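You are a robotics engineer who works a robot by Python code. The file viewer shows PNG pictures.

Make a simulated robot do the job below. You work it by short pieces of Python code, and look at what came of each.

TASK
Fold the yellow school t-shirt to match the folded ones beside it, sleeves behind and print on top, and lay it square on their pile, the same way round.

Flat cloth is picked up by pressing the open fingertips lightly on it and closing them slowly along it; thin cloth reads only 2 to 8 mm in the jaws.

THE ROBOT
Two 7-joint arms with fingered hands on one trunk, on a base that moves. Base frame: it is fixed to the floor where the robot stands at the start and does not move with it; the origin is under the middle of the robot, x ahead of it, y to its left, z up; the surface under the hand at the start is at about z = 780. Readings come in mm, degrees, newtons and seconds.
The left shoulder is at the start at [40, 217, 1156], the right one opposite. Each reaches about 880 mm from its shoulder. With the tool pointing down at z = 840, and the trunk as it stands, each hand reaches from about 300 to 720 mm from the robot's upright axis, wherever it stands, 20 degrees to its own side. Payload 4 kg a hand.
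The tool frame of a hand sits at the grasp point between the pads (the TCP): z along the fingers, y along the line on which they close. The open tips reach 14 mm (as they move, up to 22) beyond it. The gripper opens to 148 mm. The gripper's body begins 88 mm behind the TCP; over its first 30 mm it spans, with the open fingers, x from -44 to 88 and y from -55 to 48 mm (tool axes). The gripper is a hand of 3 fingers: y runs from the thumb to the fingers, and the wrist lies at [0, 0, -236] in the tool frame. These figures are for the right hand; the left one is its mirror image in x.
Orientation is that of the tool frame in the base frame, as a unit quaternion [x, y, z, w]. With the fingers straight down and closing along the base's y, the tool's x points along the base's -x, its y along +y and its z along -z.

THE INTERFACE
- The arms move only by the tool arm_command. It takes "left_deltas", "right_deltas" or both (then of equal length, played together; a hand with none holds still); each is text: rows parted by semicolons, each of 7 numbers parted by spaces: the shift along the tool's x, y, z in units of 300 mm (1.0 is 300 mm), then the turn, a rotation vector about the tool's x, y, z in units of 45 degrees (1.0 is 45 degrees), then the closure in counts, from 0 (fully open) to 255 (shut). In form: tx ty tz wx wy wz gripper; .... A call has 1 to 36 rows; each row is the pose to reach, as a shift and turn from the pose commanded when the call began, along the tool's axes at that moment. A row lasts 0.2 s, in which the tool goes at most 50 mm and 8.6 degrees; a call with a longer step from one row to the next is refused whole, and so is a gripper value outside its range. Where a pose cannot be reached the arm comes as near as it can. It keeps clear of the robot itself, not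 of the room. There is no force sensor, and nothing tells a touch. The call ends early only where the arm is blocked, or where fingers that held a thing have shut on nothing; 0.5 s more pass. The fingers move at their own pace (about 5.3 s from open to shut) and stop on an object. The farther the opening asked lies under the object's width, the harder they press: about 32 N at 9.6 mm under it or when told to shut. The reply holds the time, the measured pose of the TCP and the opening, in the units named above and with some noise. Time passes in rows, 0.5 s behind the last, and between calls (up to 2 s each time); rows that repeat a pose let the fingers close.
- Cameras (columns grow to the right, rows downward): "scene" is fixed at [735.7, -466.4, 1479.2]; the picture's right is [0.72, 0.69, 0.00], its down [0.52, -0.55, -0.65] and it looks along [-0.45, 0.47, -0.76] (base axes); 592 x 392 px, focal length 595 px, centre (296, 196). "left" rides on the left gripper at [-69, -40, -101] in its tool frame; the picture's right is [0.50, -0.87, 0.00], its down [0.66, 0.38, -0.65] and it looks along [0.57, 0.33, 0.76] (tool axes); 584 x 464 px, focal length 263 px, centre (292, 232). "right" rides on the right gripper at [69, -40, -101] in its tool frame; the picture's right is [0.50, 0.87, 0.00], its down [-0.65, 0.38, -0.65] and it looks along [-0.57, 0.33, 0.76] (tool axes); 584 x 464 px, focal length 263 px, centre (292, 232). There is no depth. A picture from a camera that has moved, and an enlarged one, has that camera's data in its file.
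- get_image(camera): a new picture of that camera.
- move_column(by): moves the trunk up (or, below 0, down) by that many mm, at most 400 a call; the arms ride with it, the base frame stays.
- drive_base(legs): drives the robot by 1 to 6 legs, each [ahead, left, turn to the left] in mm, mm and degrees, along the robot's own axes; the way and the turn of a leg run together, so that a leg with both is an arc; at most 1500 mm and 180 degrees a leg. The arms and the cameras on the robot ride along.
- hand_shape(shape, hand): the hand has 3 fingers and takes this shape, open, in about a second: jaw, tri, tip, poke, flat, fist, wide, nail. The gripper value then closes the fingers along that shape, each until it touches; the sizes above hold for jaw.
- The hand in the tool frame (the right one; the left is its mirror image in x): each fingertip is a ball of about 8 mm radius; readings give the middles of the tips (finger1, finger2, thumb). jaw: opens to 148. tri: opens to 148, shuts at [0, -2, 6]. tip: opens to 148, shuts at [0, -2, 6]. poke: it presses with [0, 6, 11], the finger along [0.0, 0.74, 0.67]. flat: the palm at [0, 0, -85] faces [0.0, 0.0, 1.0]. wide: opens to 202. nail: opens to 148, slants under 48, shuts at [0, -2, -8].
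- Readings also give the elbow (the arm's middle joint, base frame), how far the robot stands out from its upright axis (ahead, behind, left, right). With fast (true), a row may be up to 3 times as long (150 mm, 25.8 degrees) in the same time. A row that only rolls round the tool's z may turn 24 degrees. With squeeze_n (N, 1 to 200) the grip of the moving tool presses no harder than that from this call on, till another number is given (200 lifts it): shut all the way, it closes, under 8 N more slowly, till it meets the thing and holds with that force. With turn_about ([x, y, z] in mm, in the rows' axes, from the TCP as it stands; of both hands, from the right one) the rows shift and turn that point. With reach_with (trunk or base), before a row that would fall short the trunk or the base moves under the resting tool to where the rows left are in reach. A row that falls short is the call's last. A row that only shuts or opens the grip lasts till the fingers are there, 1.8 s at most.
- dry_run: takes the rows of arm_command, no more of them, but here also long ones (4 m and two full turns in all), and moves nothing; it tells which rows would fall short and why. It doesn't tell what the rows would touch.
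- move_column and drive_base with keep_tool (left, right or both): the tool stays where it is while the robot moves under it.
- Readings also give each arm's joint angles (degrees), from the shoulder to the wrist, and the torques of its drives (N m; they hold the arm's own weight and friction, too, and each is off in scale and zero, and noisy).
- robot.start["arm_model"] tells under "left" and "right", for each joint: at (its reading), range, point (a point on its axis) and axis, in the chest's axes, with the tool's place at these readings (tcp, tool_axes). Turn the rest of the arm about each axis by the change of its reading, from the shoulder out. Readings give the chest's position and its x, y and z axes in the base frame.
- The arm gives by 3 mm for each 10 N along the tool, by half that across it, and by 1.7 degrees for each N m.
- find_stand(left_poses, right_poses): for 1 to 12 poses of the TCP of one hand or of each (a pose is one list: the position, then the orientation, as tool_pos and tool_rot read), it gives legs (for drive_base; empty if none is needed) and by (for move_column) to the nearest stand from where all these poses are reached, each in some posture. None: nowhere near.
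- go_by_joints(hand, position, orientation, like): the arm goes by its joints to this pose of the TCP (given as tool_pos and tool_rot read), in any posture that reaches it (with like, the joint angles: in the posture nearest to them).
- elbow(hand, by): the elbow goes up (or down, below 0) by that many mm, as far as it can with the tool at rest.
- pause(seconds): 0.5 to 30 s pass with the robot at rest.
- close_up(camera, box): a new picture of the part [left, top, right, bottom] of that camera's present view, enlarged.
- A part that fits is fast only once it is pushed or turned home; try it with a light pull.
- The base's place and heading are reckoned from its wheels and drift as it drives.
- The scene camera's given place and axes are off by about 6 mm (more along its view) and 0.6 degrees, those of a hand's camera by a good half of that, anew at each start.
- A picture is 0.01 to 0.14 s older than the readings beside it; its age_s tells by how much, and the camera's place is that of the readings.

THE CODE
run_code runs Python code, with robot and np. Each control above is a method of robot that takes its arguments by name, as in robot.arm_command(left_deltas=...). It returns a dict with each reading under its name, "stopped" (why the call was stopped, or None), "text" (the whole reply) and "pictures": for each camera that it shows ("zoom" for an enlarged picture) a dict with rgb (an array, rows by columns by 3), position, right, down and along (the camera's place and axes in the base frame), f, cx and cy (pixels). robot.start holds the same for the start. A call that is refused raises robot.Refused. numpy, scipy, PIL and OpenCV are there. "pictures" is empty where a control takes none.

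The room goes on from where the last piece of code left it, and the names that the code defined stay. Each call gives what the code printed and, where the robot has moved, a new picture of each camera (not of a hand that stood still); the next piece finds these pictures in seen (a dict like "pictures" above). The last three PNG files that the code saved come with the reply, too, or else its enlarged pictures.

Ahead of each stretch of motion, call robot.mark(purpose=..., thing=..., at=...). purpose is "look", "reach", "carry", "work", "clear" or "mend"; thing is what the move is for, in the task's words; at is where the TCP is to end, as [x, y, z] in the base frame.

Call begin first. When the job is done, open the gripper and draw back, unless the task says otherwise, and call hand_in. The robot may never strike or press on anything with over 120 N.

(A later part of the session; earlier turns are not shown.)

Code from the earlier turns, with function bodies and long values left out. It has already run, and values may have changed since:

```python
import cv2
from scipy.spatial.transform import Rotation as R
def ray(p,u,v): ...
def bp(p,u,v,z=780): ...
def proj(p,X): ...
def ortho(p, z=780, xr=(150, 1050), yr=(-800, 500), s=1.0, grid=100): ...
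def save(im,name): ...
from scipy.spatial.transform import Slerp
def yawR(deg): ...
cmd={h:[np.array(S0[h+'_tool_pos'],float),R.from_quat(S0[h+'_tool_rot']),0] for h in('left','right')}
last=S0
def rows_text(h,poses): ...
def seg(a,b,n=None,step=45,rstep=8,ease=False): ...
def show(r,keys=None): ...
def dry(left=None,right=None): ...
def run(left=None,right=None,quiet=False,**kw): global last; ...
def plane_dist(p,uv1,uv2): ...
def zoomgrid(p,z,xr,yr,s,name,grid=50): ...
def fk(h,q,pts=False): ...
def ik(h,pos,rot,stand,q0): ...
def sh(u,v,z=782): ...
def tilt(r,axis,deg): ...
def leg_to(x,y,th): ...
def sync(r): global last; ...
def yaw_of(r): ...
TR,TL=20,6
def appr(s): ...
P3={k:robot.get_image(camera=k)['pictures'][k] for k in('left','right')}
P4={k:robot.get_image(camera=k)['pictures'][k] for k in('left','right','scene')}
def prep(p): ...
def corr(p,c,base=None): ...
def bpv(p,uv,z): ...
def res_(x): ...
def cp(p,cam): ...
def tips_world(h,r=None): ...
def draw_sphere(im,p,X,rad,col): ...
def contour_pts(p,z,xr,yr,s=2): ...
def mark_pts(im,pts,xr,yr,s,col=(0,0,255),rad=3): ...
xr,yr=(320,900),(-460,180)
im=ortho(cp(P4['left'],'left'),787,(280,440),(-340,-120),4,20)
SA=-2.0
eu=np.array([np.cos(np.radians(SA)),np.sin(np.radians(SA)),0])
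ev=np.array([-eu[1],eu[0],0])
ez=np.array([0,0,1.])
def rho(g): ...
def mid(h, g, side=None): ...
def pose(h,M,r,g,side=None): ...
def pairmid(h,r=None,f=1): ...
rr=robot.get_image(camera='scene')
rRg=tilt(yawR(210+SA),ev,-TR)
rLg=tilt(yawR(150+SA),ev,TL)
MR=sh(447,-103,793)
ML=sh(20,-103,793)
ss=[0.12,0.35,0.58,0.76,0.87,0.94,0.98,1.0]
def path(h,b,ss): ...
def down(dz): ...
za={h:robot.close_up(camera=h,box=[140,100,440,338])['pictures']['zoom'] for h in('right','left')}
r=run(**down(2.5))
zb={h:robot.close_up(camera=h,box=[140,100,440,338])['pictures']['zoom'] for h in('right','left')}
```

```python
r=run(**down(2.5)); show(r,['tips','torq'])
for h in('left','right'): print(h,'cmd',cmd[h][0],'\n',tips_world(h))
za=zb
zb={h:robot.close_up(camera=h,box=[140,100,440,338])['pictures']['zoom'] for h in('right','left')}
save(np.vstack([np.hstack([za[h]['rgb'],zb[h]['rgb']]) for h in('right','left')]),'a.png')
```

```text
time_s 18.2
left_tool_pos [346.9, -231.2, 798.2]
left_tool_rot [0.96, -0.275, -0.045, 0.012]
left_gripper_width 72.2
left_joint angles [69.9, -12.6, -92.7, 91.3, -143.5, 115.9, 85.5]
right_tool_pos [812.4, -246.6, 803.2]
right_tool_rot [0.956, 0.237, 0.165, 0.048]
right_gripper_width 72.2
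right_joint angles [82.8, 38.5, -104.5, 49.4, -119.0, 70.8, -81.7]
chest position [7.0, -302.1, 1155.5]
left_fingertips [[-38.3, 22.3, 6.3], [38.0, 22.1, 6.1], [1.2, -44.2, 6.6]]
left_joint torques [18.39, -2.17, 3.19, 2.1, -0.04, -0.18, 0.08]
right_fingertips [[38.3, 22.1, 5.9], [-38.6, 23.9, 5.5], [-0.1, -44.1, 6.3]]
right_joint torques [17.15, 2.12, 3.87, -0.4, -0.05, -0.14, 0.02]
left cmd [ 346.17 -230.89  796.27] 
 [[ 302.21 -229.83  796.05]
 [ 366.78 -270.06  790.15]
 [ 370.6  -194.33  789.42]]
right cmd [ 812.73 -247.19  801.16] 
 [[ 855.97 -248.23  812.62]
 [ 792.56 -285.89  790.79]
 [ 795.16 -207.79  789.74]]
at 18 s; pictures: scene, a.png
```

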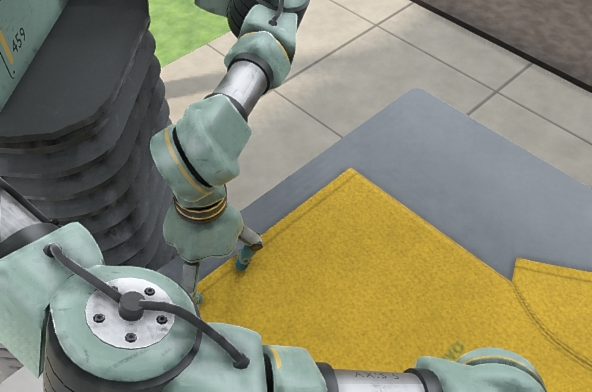

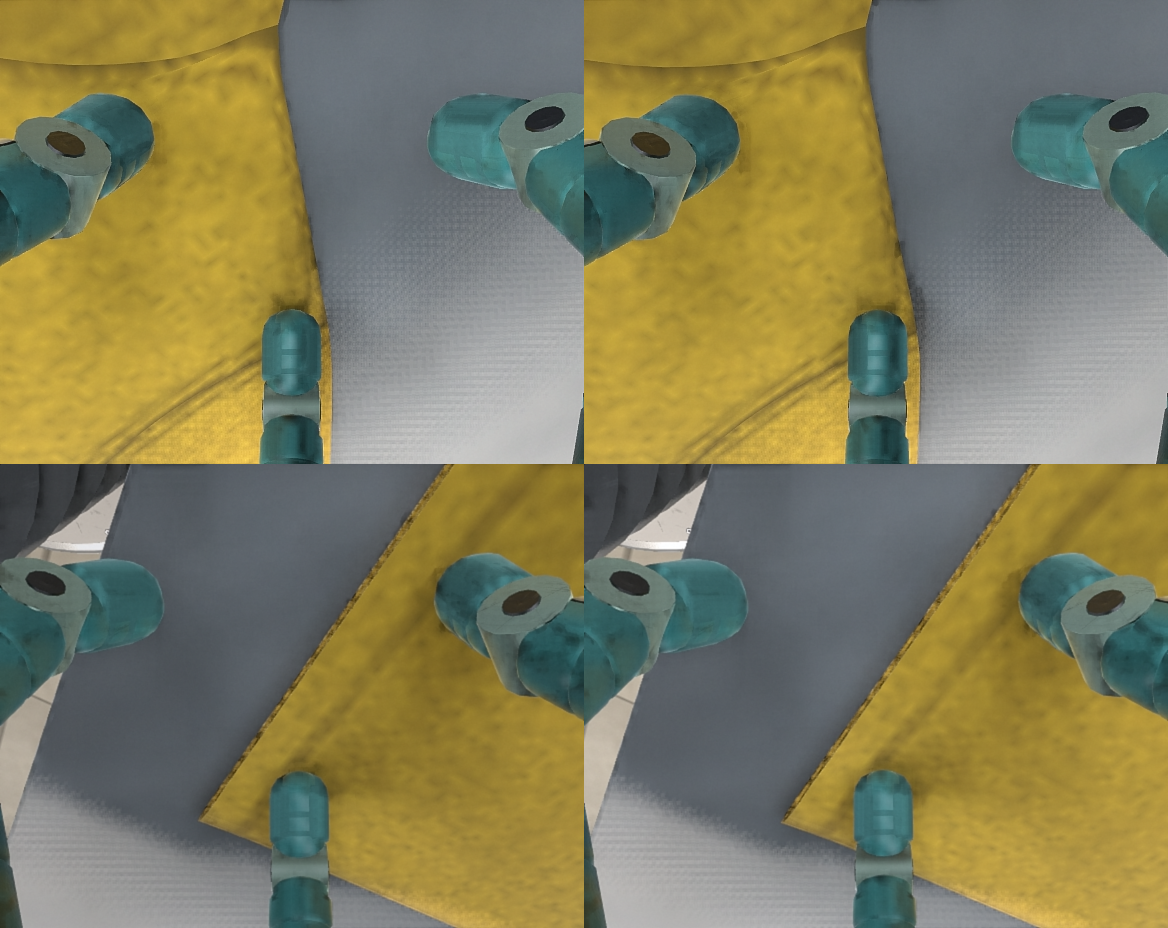

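```python
MR[2]=788; ML[2]=788
def zooms(name='a.png',box=[120,60,464,333]):
    z={h:robot.close_up(camera=h,box=box)['pictures']['zoom'] for h in('right','left')}
    save(np.hstack([z['left']['rgb'],z['right']['rgb']]),name); return z
gs=list(range(138,195,8))
robot.mark(purpose='reach',thing='yellow t-shirt',at=pose('right',MR,rRg,255)[0].round().tolist())
r=run(left=[pose('left',ML,rLg,g) for g in gs],right=[pose('right',MR,rRg,g) for g in gs]); show(r,['tips','torq'])
for h in('left','right'): print(h,'cmd',cmd[h][0],'\n',tips_world(h))
z=zooms()
```

```text
time_s 20.6
left_tool_pos [357.0, -231.2, 797.5]
left_tool_rot [0.96, -0.275, -0.045, 0.01]
left_gripper_width 46.7
left_joint angles [70.3, -13.5, -92.8, 88.7, -143.1, 115.3, 84.1]
right_tool_pos [804.2, -246.1, 799.5]
right_tool_rot [0.956, 0.238, 0.166, 0.047]
right_gripper_width 35.0
right_joint angles [82.9, 39.9, -104.9, 53.4, -120.5, 70.5, -78.4]
chest position [7.4, -301.9, 1155.5]
left_fingertips [[-21.2, 12.7, 6.1], [21.8, 13.4, 5.7], [0.2, -36.2, 4.6]]
left_joint torques [18.68, -3.39, 3.07, 1.43, 0.2, -0.04, 0.11]
right_fingertips [[21.8, 11.7, 6.5], [-21.3, 12.7, 5.0], [-0.1, -23.6, 4.9]]
right_joint torques [16.94, 2.8, 3.73, -0.71, -0.08, 0.11, -0.03]
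left cmd [ 355.4  -231.22  795.29] 
 [[ 331.84 -230.72  793.7 ]
 [ 367.82 -254.08  790.65]
 [ 375.84 -200.57  791.31]]
right cmd [ 804.01 -246.88  797.98] 
 [[ 829.68 -246.24  801.79]
 [ 793.76 -267.38  790.66]
 [ 795.41 -225.38  790.88]]
at 21 s; pictures: scene, right, left, a.png
```

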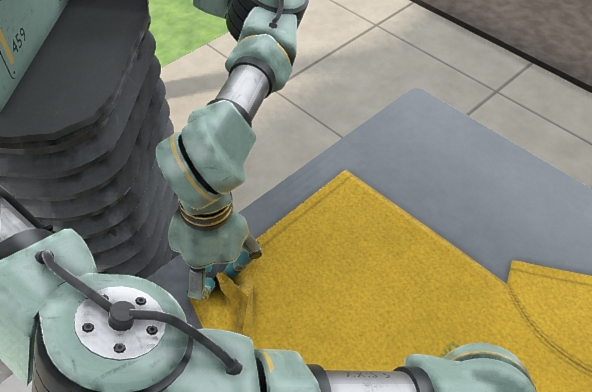

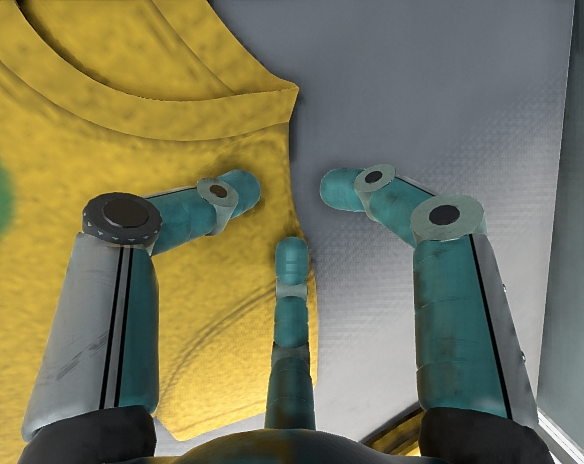

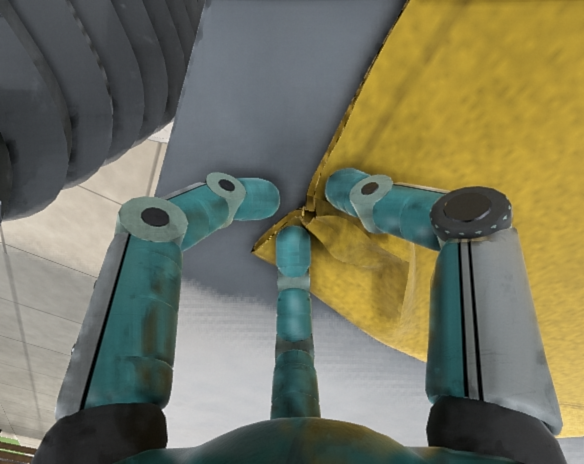

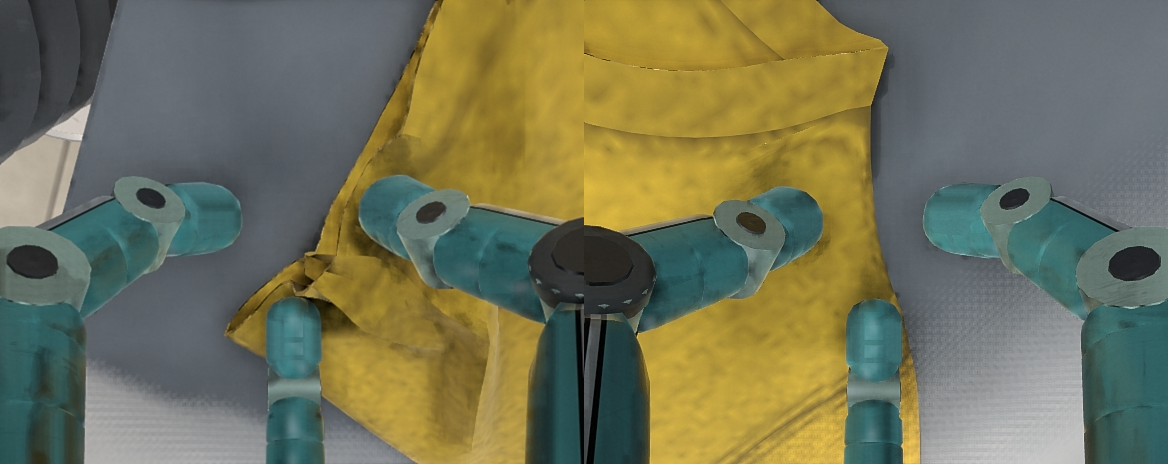

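```python
a=robot.close_up(camera='left',box=[240,150,380,280])['pictures']['zoom']
b=robot.close_up(camera='scene',box=[175,235,285,335])['pictures']['zoom']
save(a['rgb'],'a.png'); save(b['rgb'],'b.png')
pr=robot.get_image(camera='right')['pictures']['right']
im=ortho(cp(pr,'right'),787,(700,880),(-340,-120),4,20); save(im,'c.png')
```

```text
at 22 s; pictures: a.png, b.png, c.png
```

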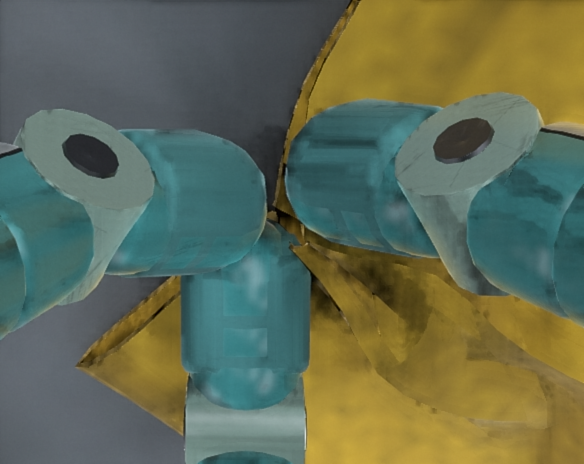

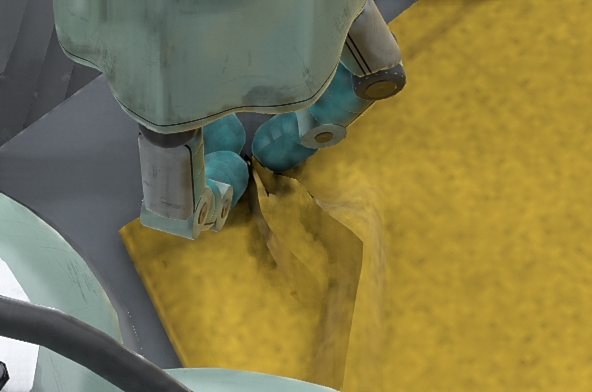

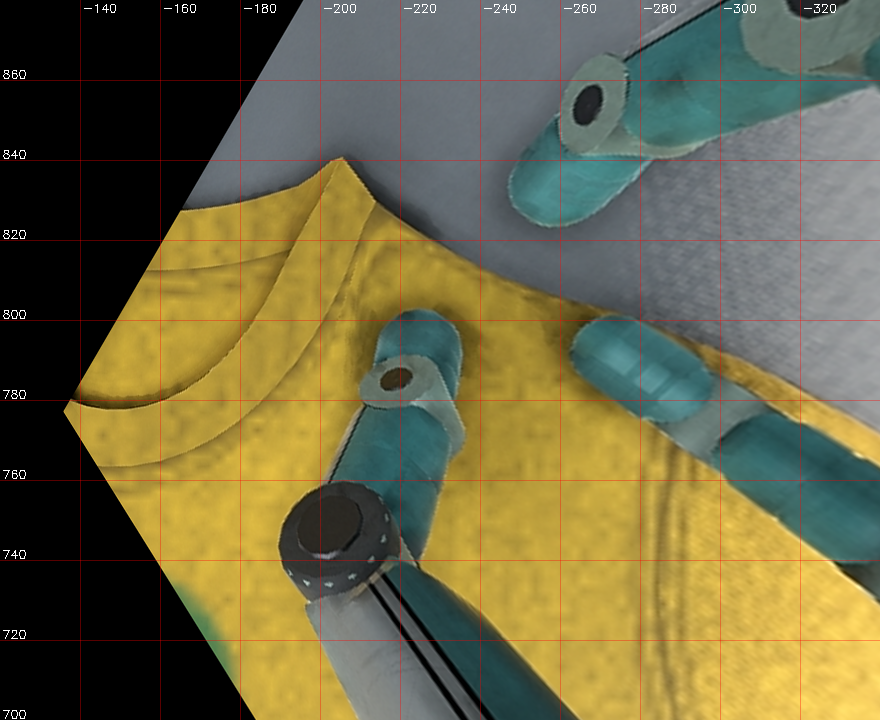

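```python
r=robot.pause(seconds=0.5); last=r; show(r,['time','pos','width','tips','torq'])
for h in('left','right'): print(h,'cmd',cmd[h][0],'\n',tips_world(h))
a=robot.close_up(camera='right',box=[200,130,380,280])['pictures']['zoom']
b=robot.close_up(camera='left',box=[200,130,440,330])['pictures']['zoom']
save(np.hstack([b['rgb'],a['rgb']]),'a.png')
```

```text
time_s 22.1
left_tool_pos [355.9, -231.6, 796.2]
left_gripper_width 14.1
left_fingertips [[-6.9, 3.4, 5.3], [7.1, 3.8, 4.8], [0.0, -16.8, 3.8]]
left_joint torques [20.85, -2.95, 3.28, 1.73, -0.16, -0.05, 0.13]
right_tool_pos [804.5, -247.0, 800.5]
right_gripper_width 33.8
right_fingertips [[21.8, 11.7, 6.5], [-22.1, 12.9, 5.5], [0.1, -26.2, 6.4]]
right_joint torques [16.01, 1.53, 3.89, -0.56, 0.13, 0.01, 0.02]
chest position [7.2, -302.4, 1155.4]
left cmd [ 355.4  -231.22  795.29] 
 [[ 347.77 -230.83  791.67]
 [ 359.42 -238.58  791.03]
 [ 364.38 -217.34  791.56]]
right cmd [ 804.01 -246.88  797.98] 
 [[ 829.98 -247.19  802.79]
 [ 793.61 -268.82  790.98]
 [ 795.29 -223.88  790.09]]
at 22 s; pictures: scene, left, a.png
```

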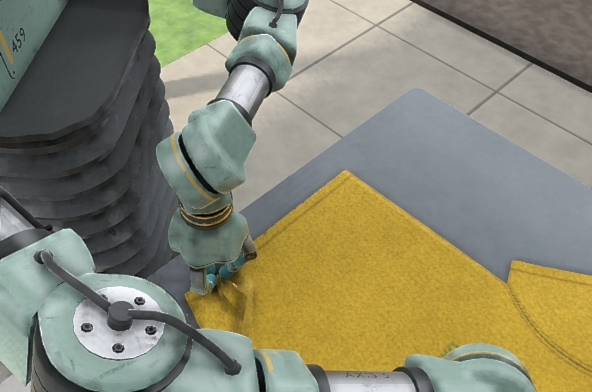

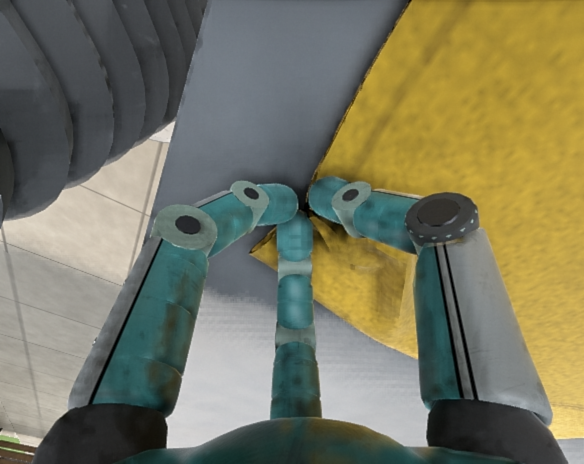

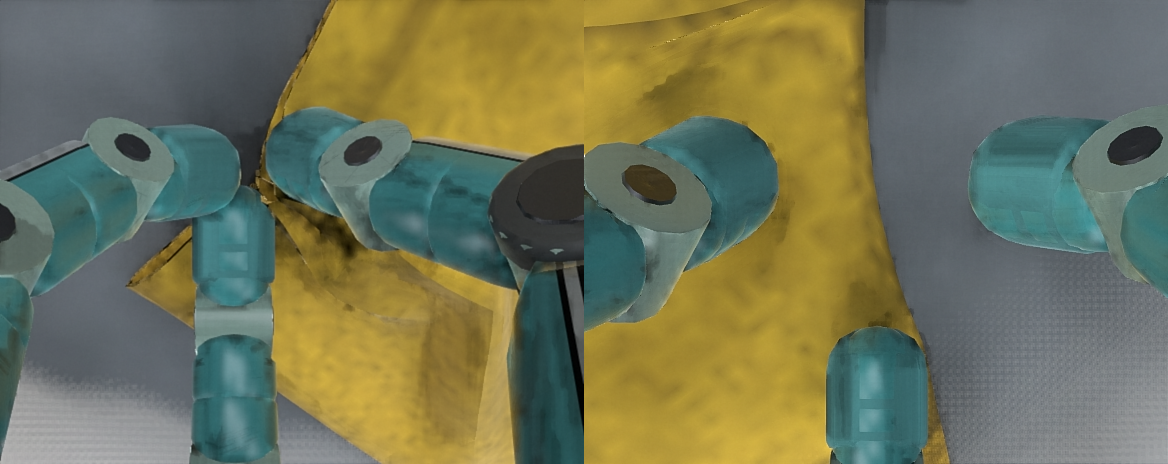

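```python
robot.mark(purpose='mend',thing='yellow t-shirt',at=[805,-249,812])
pl=cmd['left'][0].copy()
L=[[pl+[0,0,1],rLg,255]]*2+[[pl+[d*0.2,0,d],rLg,255] for d in(4,9,15,21,26,30,32,32,32,32)]
rRg2=R.from_euler('z',-10,degrees=True)*rRg
MR2=np.array([786,-249,799.])
sl=Slerp([0,1],R.concatenate([rRg,rRg2]))
Rr=[pose('right',MR+[0,0,4],rRg,194),pose('right',MR+[0,0,9],rRg,194)]
for i in range(1,11):
    s_=i/10; Rr.append(pose('right',(MR+[0,0,11])*(1-s_)+MR2*s_,sl(s_),194-(194-118)*s_))
r=run(left=L,right=Rr); show(r,['tips','torq'])
for h in('left','right'): print(h,'cmd',cmd[h][0],'\n',tips_world(h))
z=zooms()
save(robot.close_up(camera='scene',box=[150,200,310,345])['pictures']['zoom']['rgb'],'b.png')
```

```text
STOPPED stopped in row 8 (left hand): the held thing left the tool; the commanded pose is now the measured one
time_s: 24.1
left_tool_pos: [361.4, -231.3, 822.9]
left_tool_rot: [0.96, -0.275, -0.048, 0.012]
left_gripper_width: 0.0
left_shape: jaw
left_fingertips: [[-5.4, 2.0, 6.3], [7.1, 3.4, 7.7], [-0.3, -10.9, 7.3]]
left_joint angles: [73.2, -13.9, -90.9, 89.0, -140.9, 117.1, 83.5]
left_joint torques: [22.66, -3.4, 4.34, 1.9, 0.04, 0.26, 0.11]
left_elbow: [233.0, 5.0, 1055.0]
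right_tool_pos: [805.1, -249.1, 810.5]
right_tool_rot: [0.966, 0.194, 0.163, 0.055]
right_gripper_width: 60.4
right_shape: jaw
right_fingertips: [[34.0, 19.6, 6.1], [-33.0, 19.6, 7.5], [0.3, -39.3, 6.2]]
right_joint angles: [84.4, 39.5, -105.7, 53.5, -121.5, 73.6, -74.2]
right_joint torques: [19.69, 2.59, 4.6, -0.74, -0.34, -0.12, 0.05]
right_elbow: [532.0, -430.0, 1119.0]
left joints allow a turn about the tool's z of: [270.0, -100.0]
right joints allow a turn about the tool's z of: [260.0, -100.0]
trunk travel left (down, up): [-327.0, 179.0]
robot x, y, heading: [1.9, -305.0, 38.1]
stands out: [740.0, 280.0, 280.0, 500.0]
chest position: [8.3, -302.0, 1155.4]
chest axes: [[0.7855, 0.6188, -0.0049], [-0.6188, 0.7855, 0.0023], [0.0053, 0.0012, 1.0]]
stopped in row 8 (left hand): the held thing left the tool; the commanded pose is now the measured one
left_fingertips [[-5.4, 2.0, 6.3], [7.1, 3.4, 7.7], [-0.3, -10.9, 7.3]]
left_joint torques [22.66, -3.4, 4.34, 1.9, 0.04, 0.26, 0.11]
right_fingertips [[34.0, 19.6, 6.1], [-33.0, 19.6, 7.5], [0.3, -39.3, 6.2]]
right_joint torques [19.69, 2.59, 4.6, -0.74, -0.34, -0.12, 0.05]
left cmd [ 361.8  -231.22  827.29] 
 [[ 355.17 -230.12  817.19]
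 [ 364.84 -237.92  814.8 ]
 [ 366.17 -221.87  815.12]]
right cmd [ 805.8  -253.21  812.75] 
 [[ 843.78 -254.02  818.06]
 [ 785.85 -280.38  797.08]
 [ 793.43 -213.14  798.1 ]]
at 24 s; pictures: scene, right, left, a.png, b.png
```

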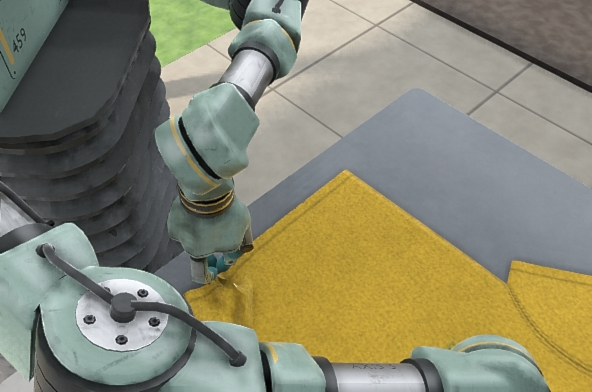

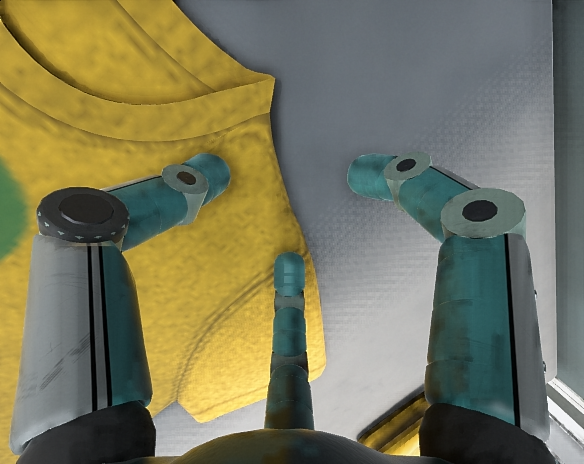

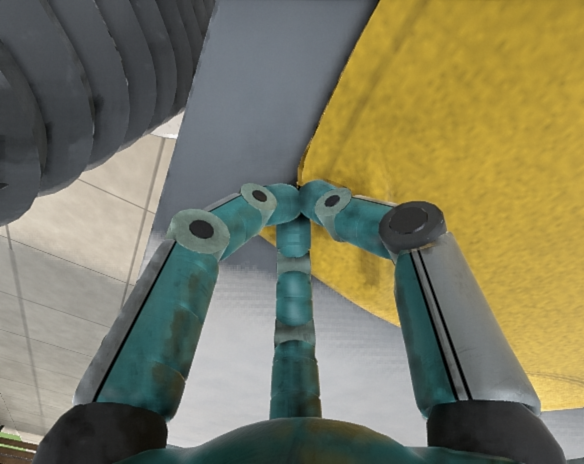

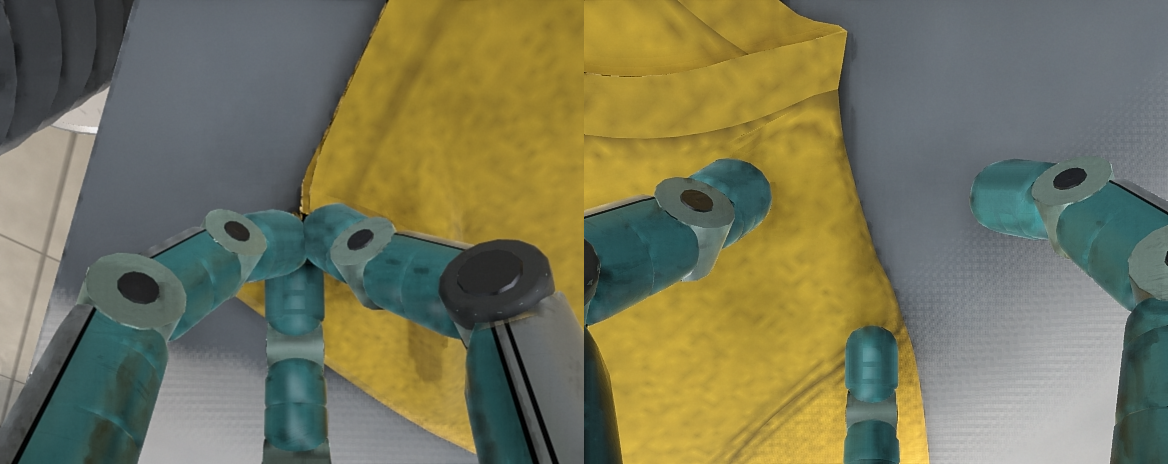

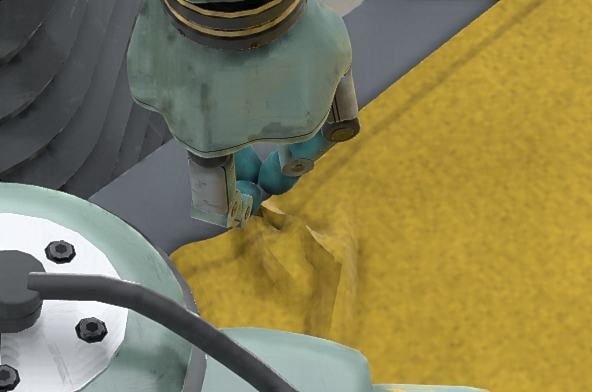

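```python
sync(r); cmd['left'][2]=255; cmd['right'][2]=150
P5={k:robot.get_image(camera=k)['pictures'][k] for k in('left','right','scene')}
save(ortho(cp(P5['scene'],'scene'),787,(280,700),(-360,180),2,50),'a.png')
save(ortho(cp(P5['left'],'left'),787,(280,480),(-360,-120),4,20),'b.png')
save(ortho(cp(P5['right'],'right'),787,(600,880),(-440,-120),3,20),'c.png')
```

```text
at 24 s; pictures: a.png, b.png, c.png
```

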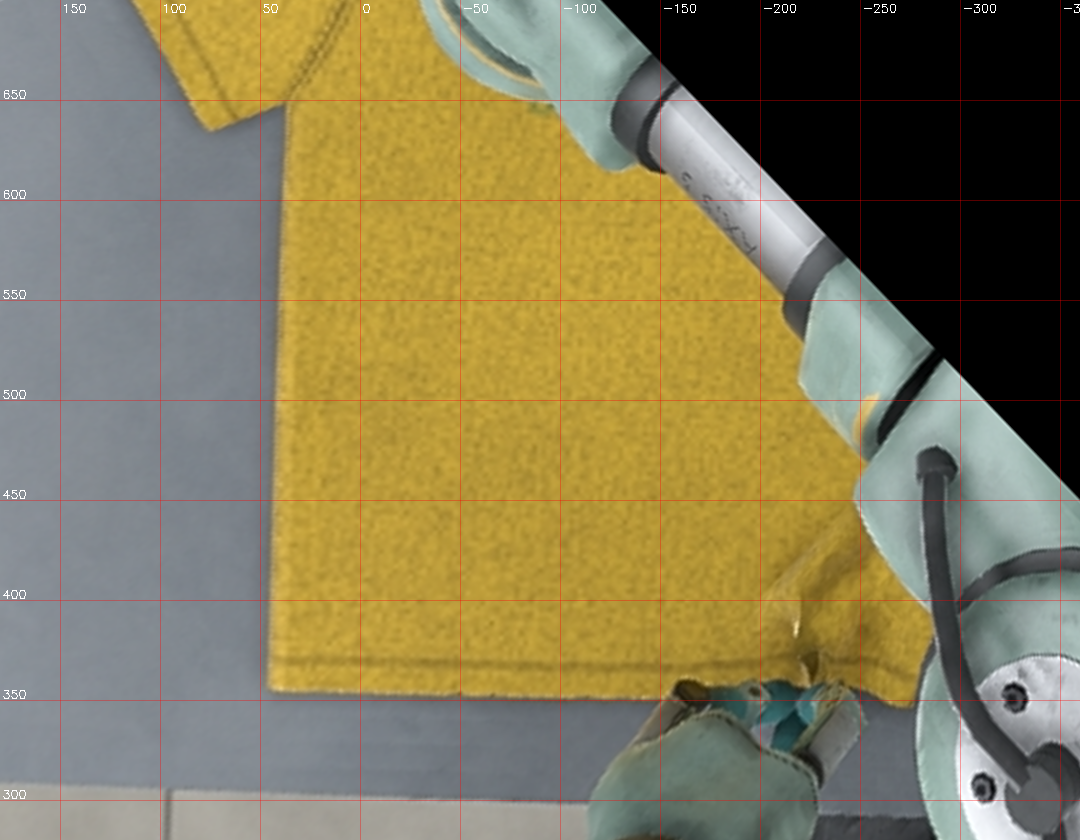

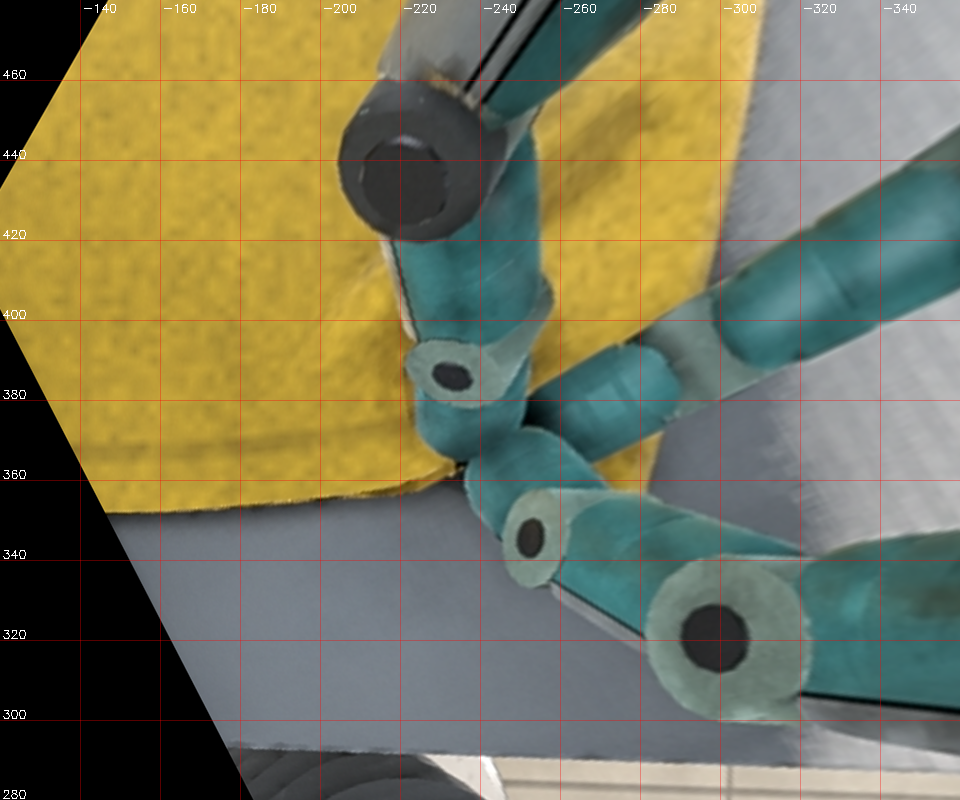

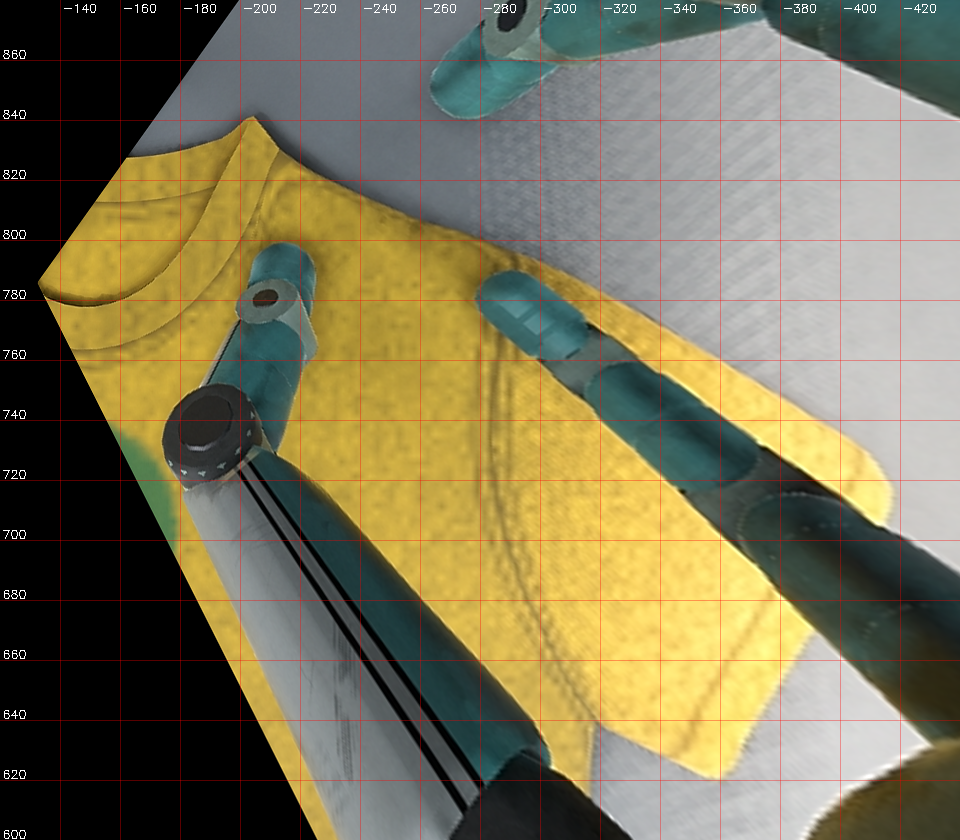

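```python
def twist_of(g): return np.degrees(np.arcsin(min(0.5,25/(1.732*max(rho(g),10.5)))))
def pinch_pose(h,Rp,sgn,ea,eb,a,b,z,g,side=None):
    # Rp: pair orientation; ea: along ridge, eb: across; a: thumb coord along ea; b: pair-mid coord along eb
    r=R.from_euler('z',sgn*twist_of(g),degrees=True)*Rp
    q=max(rho(g),10.5); th=r.apply([0,-q,6]); m=r.apply(mid(h,g,side))
    return [ea*(a-th@ea)+eb*(b-m@eb)+ez*(z-m[2]),r,g]
RpR=tilt(yawR(210+SA),ev,-12); RpL=tilt(yawR(150+SA),ev,6)
aR,bR=np.array([780,-245,0])@eu,np.array([780,-245,0])@ev
aL,bL=np.array([386,-227,0])@eu,np.array([386,-227,0])@ev
gR0,gL0=82,100
def PR(z,g,da=0): return pinch_pose('right',RpR,-1,eu,ev,aR+da,bR,z,g)
def PL(z,g,da=0): return pinch_pose('left',RpL,+1,eu,ev,aL+da,bL,z,g)
for P_,g in((PR,gR0),(PR,170),(PR,255),(PL,gL0),(PL,170),(PL,255)):
    p,r_,_=P_(790,g); q=max(rho(g),10.5)
    print(g,round(twist_of(g)),p,(p+r_.apply([[.866*q,.5*q,6],[-.866*q,.5*q,6],[0,-q,6]])).round().tolist())
L=seg(cmd['left'],PL(808,gL0),n=16)+[PL(z,gL0) for z in(801,795,791,788,786.5)]
Rr=seg(cmd['right'],PR(800,gR0),n=16)+[PR(z,gR0) for z in(797,794,791,788,786.5)]
d=dry(left=L,right=Rr)
```

```text
82 14 [ 793.47 -252.22  801.89] [[849.0, -269.0, 808.0], [753.0, -293.0, 790.0], [782.0, -196.0, 790.0]]
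170 26 [ 780.32 -251.52  799.23] [[809.0, -267.0, 800.0], [754.0, -269.0, 790.0], [781.0, -220.0, 790.0]]
255 30 [ 778.75 -246.9   796.96] [[789.0, -253.0, 793.0], [771.0, -253.0, 790.0], [780.0, -237.0, 790.0]]
100 16 [ 373.67 -233.58  798.72] [[409.0, -272.0, 790.0], [322.0, -246.0, 798.0], [388.0, -183.0, 790.0]]
170 26 [ 384.42 -233.85  797.66] [[410.0, -253.0, 790.0], [355.0, -247.0, 795.0], [387.0, -202.0, 790.0]]
255 30 [ 386.49 -229.32  796.52] [[395.0, -235.0, 790.0], [377.0, -235.0, 792.0], [386.0, -219.0, 790.0]]
every row is in reach
left fingertips at the last pose, as now bent (base frame): [[368.0, -234.0, 790.0], [378.0, -240.0, 787.0], [376.0, -223.0, 788.0]]
right fingertips at the last pose, as now bent (base frame): [[831.0, -263.0, 801.0], [767.0, -279.0, 788.0], [786.0, -215.0, 789.0]]
at 24 s; pictures: scene
```

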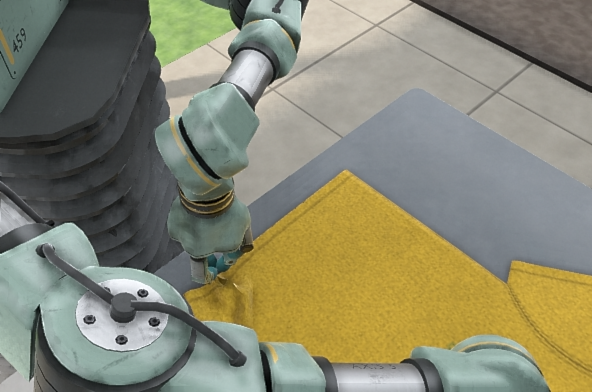

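```python
robot.mark(purpose='mend',thing='yellow t-shirt',at=Rr[-1][0].round().tolist())
r=run(left=L,right=Rr); show(r,['tips','torq'])
def rep():
    for h in('left','right'): print(h,'cmd',cmd[h][0],'meas',last[h+'_tool_pos'],'\n',tips_world(h))
rep()
```

```text
time_s 28.7
left_tool_pos [373.7, -234.1, 798.5]
left_tool_rot [0.989, -0.14, -0.046, 0.021]
left_gripper_width 88.9
left_joint angles [68.7, -14.4, -89.8, 84.0, -144.5, 116.2, 95.0]
right_tool_pos [793.3, -251.9, 801.6]
right_tool_rot [0.988, 0.117, 0.094, 0.041]
right_gripper_width 99.2
right_joint angles [82.8, 35.3, -103.9, 41.5, -114.3, 80.3, -79.0]
chest position [7.1, -301.9, 1155.5]
left_fingertips [[-45.0, 25.5, 5.8], [46.1, 26.3, 6.1], [-0.1, -52.6, 6.1]]
left_joint torques [18.73, -2.95, 2.79, 2.06, -0.07, 0.09, 0.14]
right_fingertips [[49.9, 28.8, 6.3], [-49.8, 29.3, 5.5], [0.3, -57.6, 5.9]]
right_joint torques [16.47, 1.58, 3.88, -0.67, 0.25, -0.06, 0.01]
left cmd [ 373.67 -233.58  795.22] meas [373.7, -234.1, 798.5] 
 [[ 323.08 -246.2   797.95]
 [ 409.98 -272.37  789.94]
 [ 387.47 -183.75  789.58]]
right cmd [ 793.47 -252.22  798.39] meas [793.3, -251.9, 801.6] 
 [[ 848.62 -268.27  807.18]
 [ 753.36 -292.52  790.46]
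 [ 781.87 -196.35  789.95]]
at 29 s; pictures: scene, right, left
```

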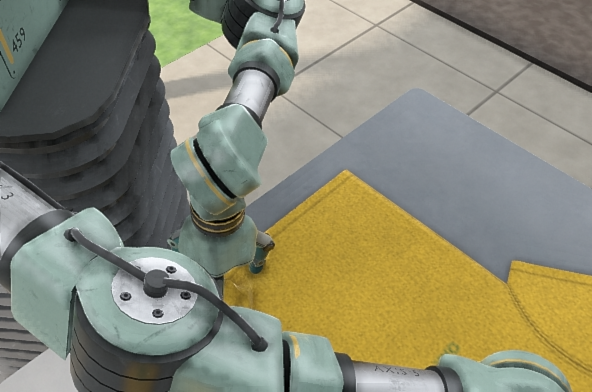

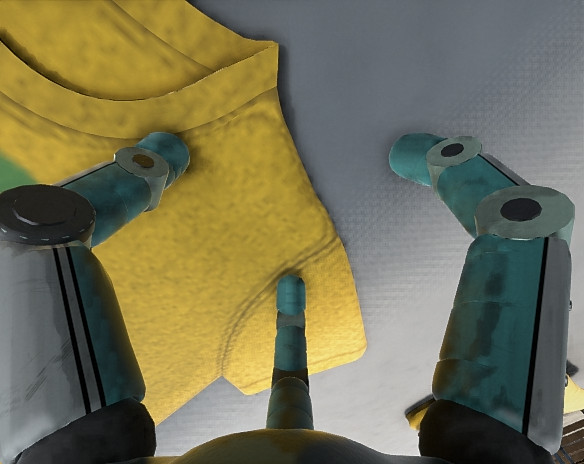

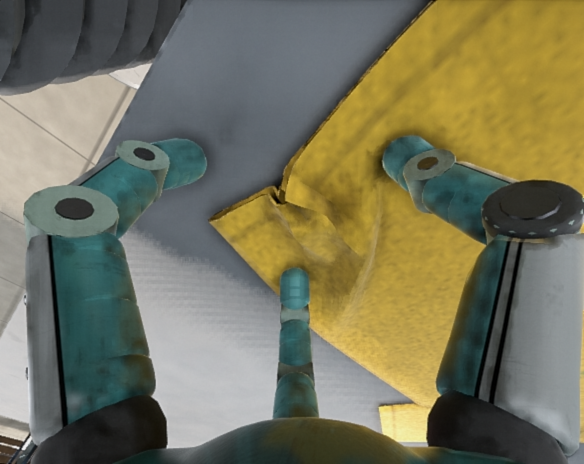

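```python
n=29
Rr=[PR(786.5,gR0+(255-gR0)*i/n,-6*i/n) for i in range(1,n+1)]
L=[PL(786.5,gL0+(255-gL0)*min(1,i/26),5*i/n) for i in range(1,n+1)]
Rr+=[Rr[-1]]*2; L+=[L[-1]]*2
robot.mark(purpose='mend',thing='yellow t-shirt',at=Rr[-1][0].round().tolist())
r=run(left=L,right=Rr); show(r,['tips','torq']); rep()
z=zooms()
```

```text
time_s 37.9
left_tool_pos [390.7, -229.9, 794.9]
left_tool_rot [0.998, -0.017, -0.045, 0.027]
left_gripper_width 14.1
left_joint angles [68.9, -14.7, -89.5, 79.9, -142.5, 113.0, 107.1]
right_tool_pos [772.6, -246.6, 794.5]
right_tool_rot [0.994, -0.017, 0.091, 0.054]
right_gripper_width 17.1
right_joint angles [82.8, 35.1, -105.1, 46.2, -117.6, 83.3, -59.2]
chest position [7.6, -302.2, 1156.4]
left_fingertips [[-8.7, 5.8, 3.0], [7.7, 5.2, 3.1], [0.2, -9.8, 3.8]]
left_joint torques [21.46, -3.22, 3.48, 1.96, -0.31, -0.23, 0.09]
right_fingertips [[8.0, 3.5, 3.8], [-7.3, 6.5, 2.5], [0.0, -9.8, 3.0]]
right_joint torques [18.34, 2.57, 3.92, -0.29, 0.04, 0.02, -0.01]
left cmd [ 391.48 -229.49  793.02] meas [390.7, -229.9, 794.9] 
 [[ 381.58 -235.53  793.01]
 [ 397.92 -235.53  791.42]
 [ 390.86 -220.33  790.56]]
right cmd [ 772.76 -246.69  793.46] meas [772.6, -246.6, 794.5] 
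 [[ 780.99 -250.69  792.61]
 [ 765.59 -253.16  791.4 ]
 [ 773.57 -237.19  790.54]]
at 38 s; pictures: scene, right, left, a.png
```

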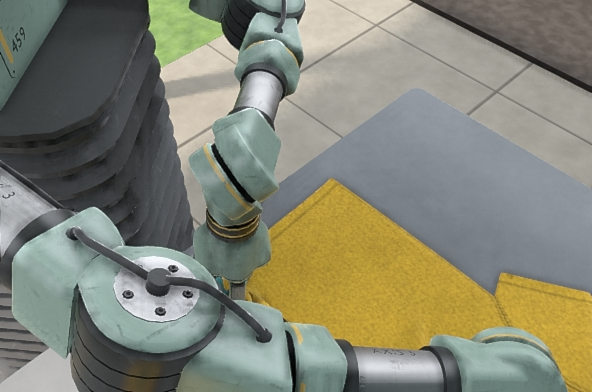

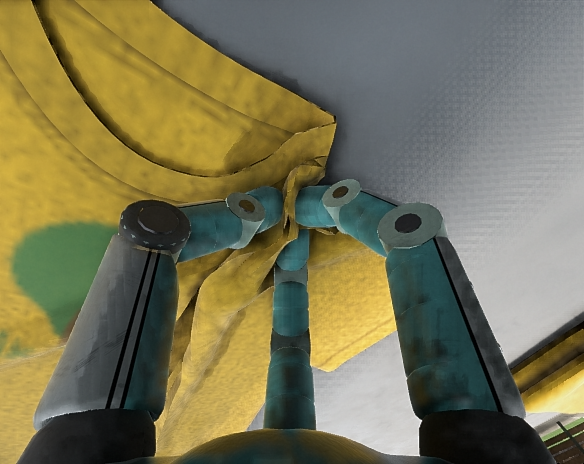

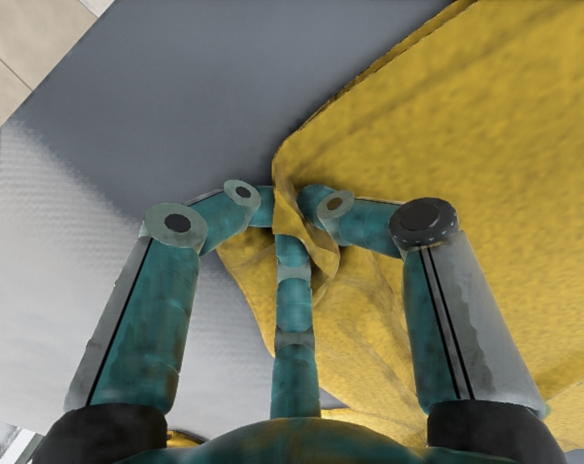

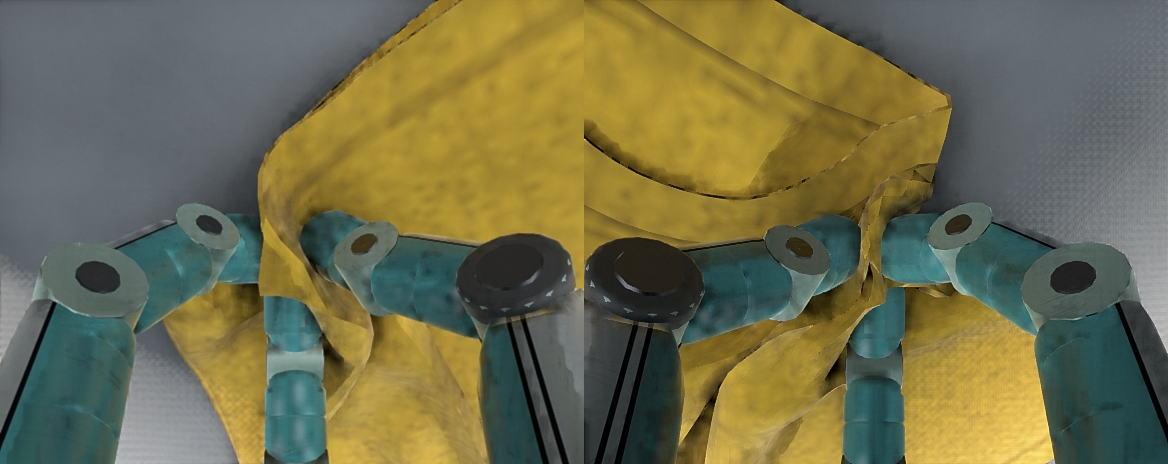

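```python
pl,pr=cmd['left'][0].copy(),cmd['right'][0].copy(); rl,rr_=cmd['left'][1],cmd['right'][1]
hs=[4,10,18,28,40,54,68,82,94,104,110]
L=[[pl+ez*h+ev*h*0.25,rl,255] for h in hs]; Rr=[[pr+ez*h+ev*h*0.25,rr_,255] for h in hs]
robot.mark(purpose='work',thing='yellow t-shirt',at=Rr[-1][0].round().tolist())
r=run(left=L,right=Rr); show(r,['tips','torq']); rep()
z=zooms()
```

```text
time_s 41.9
left_tool_pos [392.5, -201.9, 902.9]
left_tool_rot [0.998, -0.017, -0.045, 0.026]
left_gripper_width 13.7
left_joint angles [81.4, -11.5, -83.3, 85.9, -134.9, 121.1, 105.4]
right_tool_pos [773.2, -219.7, 903.8]
right_tool_rot [0.994, -0.017, 0.09, 0.053]
right_gripper_width 17.1
right_joint angles [94.8, 33.7, -108.3, 48.2, -117.6, 95.4, -63.7]
chest position [8.4, -301.6, 1156.3]
left_fingertips [[-6.5, 4.9, 2.8], [7.1, 5.1, 3.4], [0.2, -9.8, 3.8]]
left_joint torques [23.68, -2.12, 4.94, 1.59, -0.01, 0.08, 0.1]
right_fingertips [[8.2, 3.2, 1.8], [-7.3, 6.5, 2.5], [0.0, -9.8, 3.0]]
right_joint torques [20.44, 1.05, 4.53, -1.24, -0.26, -0.19, -0.1]
left cmd [ 392.44 -202.01  903.02] meas [392.5, -201.9, 902.9] 
 [[ 385.62 -206.7   900.96]
 [ 399.1  -207.42  899.16]
 [ 392.66 -192.32  898.58]]
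right cmd [ 773.72 -219.21  903.46] meas [773.2, -219.7, 903.8] 
 [[ 781.44 -223.27  903.85]
 [ 766.18 -226.25  900.7 ]
 [ 774.16 -210.29  899.86]]
at 42 s; pictures: scene, right, left, a.png
```

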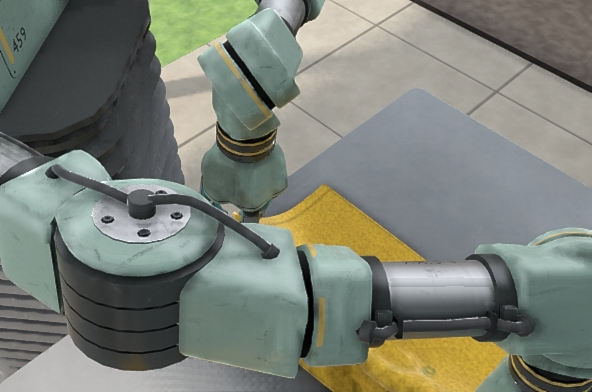

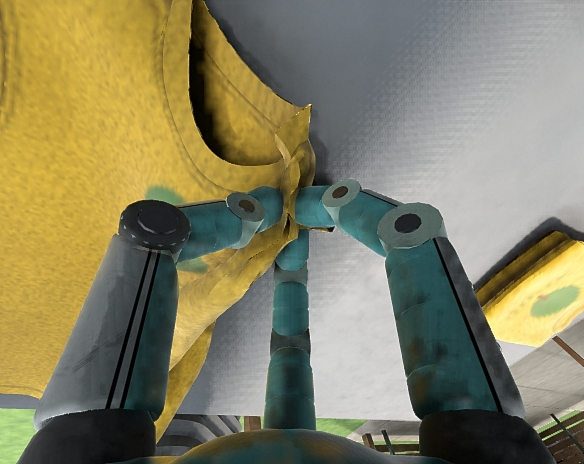

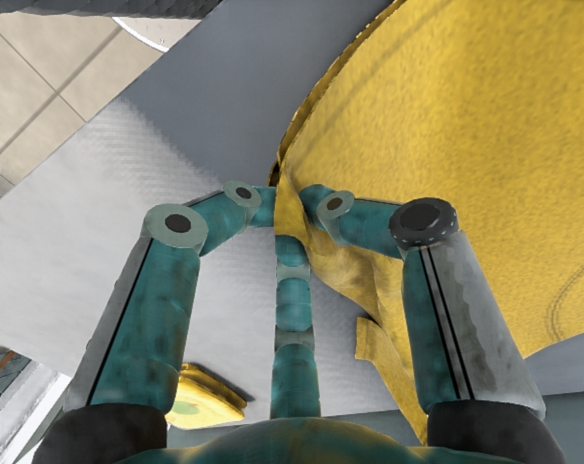

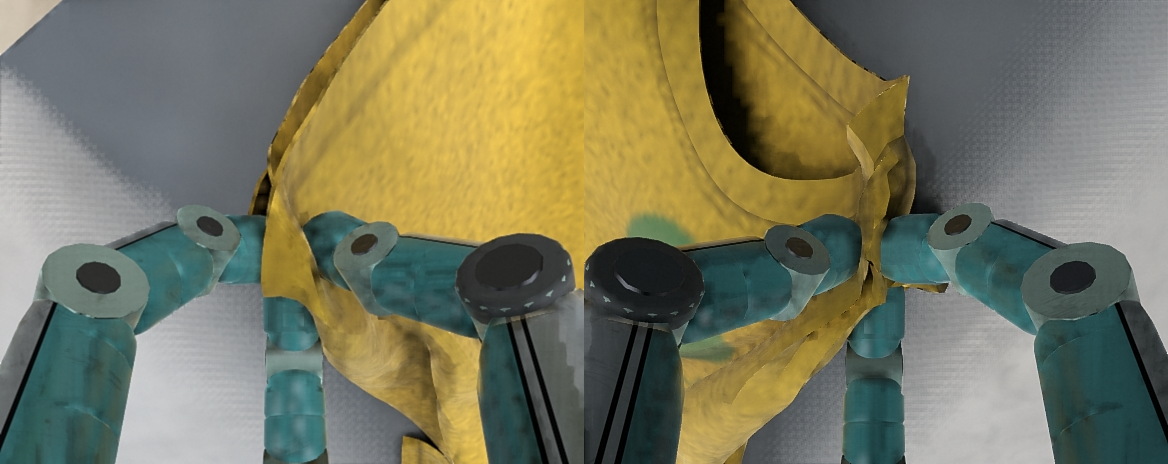

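```python
a=robot.close_up(camera='scene',box=[250,170,592,392])['pictures']['zoom']; save(a['rgb'],'a.png')
a=robot.close_up(camera='left',box=[270,180,480,464])['pictures']['zoom']
b=robot.close_up(camera='right',box=[110,180,320,464])['pictures']['zoom']; save(np.hstack([a['rgb'],b['rgb']]),'b.png')
# frame of the held line: centre C, heading psi (direction left hand -> right hand), roll about the line
def grip_pt(h): return cmd[h][0]+cmd[h][1].apply([0,0,4])
G0={h:grip_pt(h) for h in cmd}; C0=(G0['left']+G0['right'])/2; d0=G0['right']-G0['left']
psi0=np.degrees(np.arctan2(d0[1],d0[0])); D0=np.linalg.norm(d0[:2]); print(C0,psi0,D0)
Rrel={h:R.from_euler('z',-psi0,degrees=True)*cmd[h][1] for h in cmd}
def both(C,psi,roll,D,g=255,dz=0):
    Rz=R.from_euler('z',psi,degrees=True); out=[]
    for h,s_ in(('left',-1),('right',1)):
        r_=Rz*R.from_euler('x',roll,degrees=True)*Rrel[h]
        out.append([np.array(C,float)+Rz.apply([s_*D/2,0,s_*dz/2])-r_.apply([0,0,4]),r_,g])
    return out
def rob(x,y,z):
    bx,by,th=last['robot x, y, heading']; return R.from_euler('z',th,degrees=True).apply([x,y,z])+[bx,by,0]
C1=rob(500,0,1170); print(C1, both(C1,-52,35,D0)[0][1].apply([0,0,1]))
N=24; A=[]
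for i in range(1,N+1):
    s_=0.5-0.5*np.cos(np.pi*i/N); s2=0.5-0.5*np.cos(np.pi*max(0,(i-2)/(N-2)))
    C=C0+(C1-C0)*np.array([s2,s2,s_]); A.append(both(C,psi0+(-52-psi0)*s2,38*s_,D0+10*s_))
d=dry(left=[a[0] for a in A],right=[a[1] for a in A])
st=(2,-305,38,1156)
q={h:np.array(last[h+'_joint angles']) for h in cmd}
for a in A[3::4]:
    for k,h in enumerate(('left','right')):
        q[h],e,P_=ik(h,a[k][0],a[k][1],st,q[h]); print(h,q[h].round(),round(e,1),np.round(P_[1:]).tolist())
```

```text
[ 583.25 -210.93  899.29] -2.6126125768583686 382.74463047703944
[ 395.37    3.52 1170.  ] [ 0.36  0.4  -0.85]
every row is in reach
left fingertips at the last pose, as now bent (base frame): [[266.0, 161.0, 1168.0], [275.0, 151.0, 1167.0], [280.0, 164.0, 1175.0]]
right fingertips at the last pose, as now bent (base frame): [[516.0, -161.0, 1171.0], [506.0, -149.0, 1167.0], [521.0, -147.0, 1176.0]]
left [  84.  -12.  -84.   85. -134.  123.  103.] 0.0 [[239.0, 26.0, 1127.0], [410.0, -194.0, 1156.0]]
right [  95.   34. -107.   47. -116.   95.  -64.] 0.0 [[528.0, -395.0, 1180.0], [728.0, -202.0, 1153.0]]
left [  94.   -5.  -86.   95. -131.  127.   97.] 0.0 [[222.0, 64.0, 1184.0], [378.0, -167.0, 1204.0]]
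right [ 101.   41. -104.   64. -118.   97.  -48.] 0.0 [[529.0, -442.0, 1207.0], [694.0, -217.0, 1202.0]]
left [ 106.    8.  -88.  108. -129.  129.   83.] 0.0 [[164.0, 123.0, 1261.0], [319.0, -109.0, 1264.0]]
right [ 107.   48.  -98.   86. -123.  102.  -21.] 0.0 [[523.0, -489.0, 1232.0], [619.0, -228.0, 1264.0]]
left [ 117.   24.  -91.  117. -130.  125.   63.] 0.0 [[67.0, 177.0, 1314.0], [250.0, -35.0, 1318.0]]
right [ 113.   48.  -93.  104. -130.  110.    7.] 0.0 [[514.0, -497.0, 1262.0], [515.0, -223.0, 1320.0]]
left [ 122.   37.  -92.  119. -131.  118.   46.] 0.0 [[-16.0, 207.0, 1322.0], [199.0, 31.0, 1354.0]]
right [ 119.   42.  -91.  114. -134.  120.   27.] 0.0 [[502.0, -468.0, 1302.0], [426.0, -205.0, 1357.0]]
left [ 124.   42.  -91.  119. -131.  115.   39.] 0.0 [[-45.0, 216.0, 1318.0], [180.0, 57.0, 1366.0]]
right [ 122.   38.  -90.  115. -136.  125.   33.] 0.0 [[494.0, -449.0, 1322.0], [391.0, -194.0, 1370.0]]
at 42 s; pictures: scene, a.png, b.png
```

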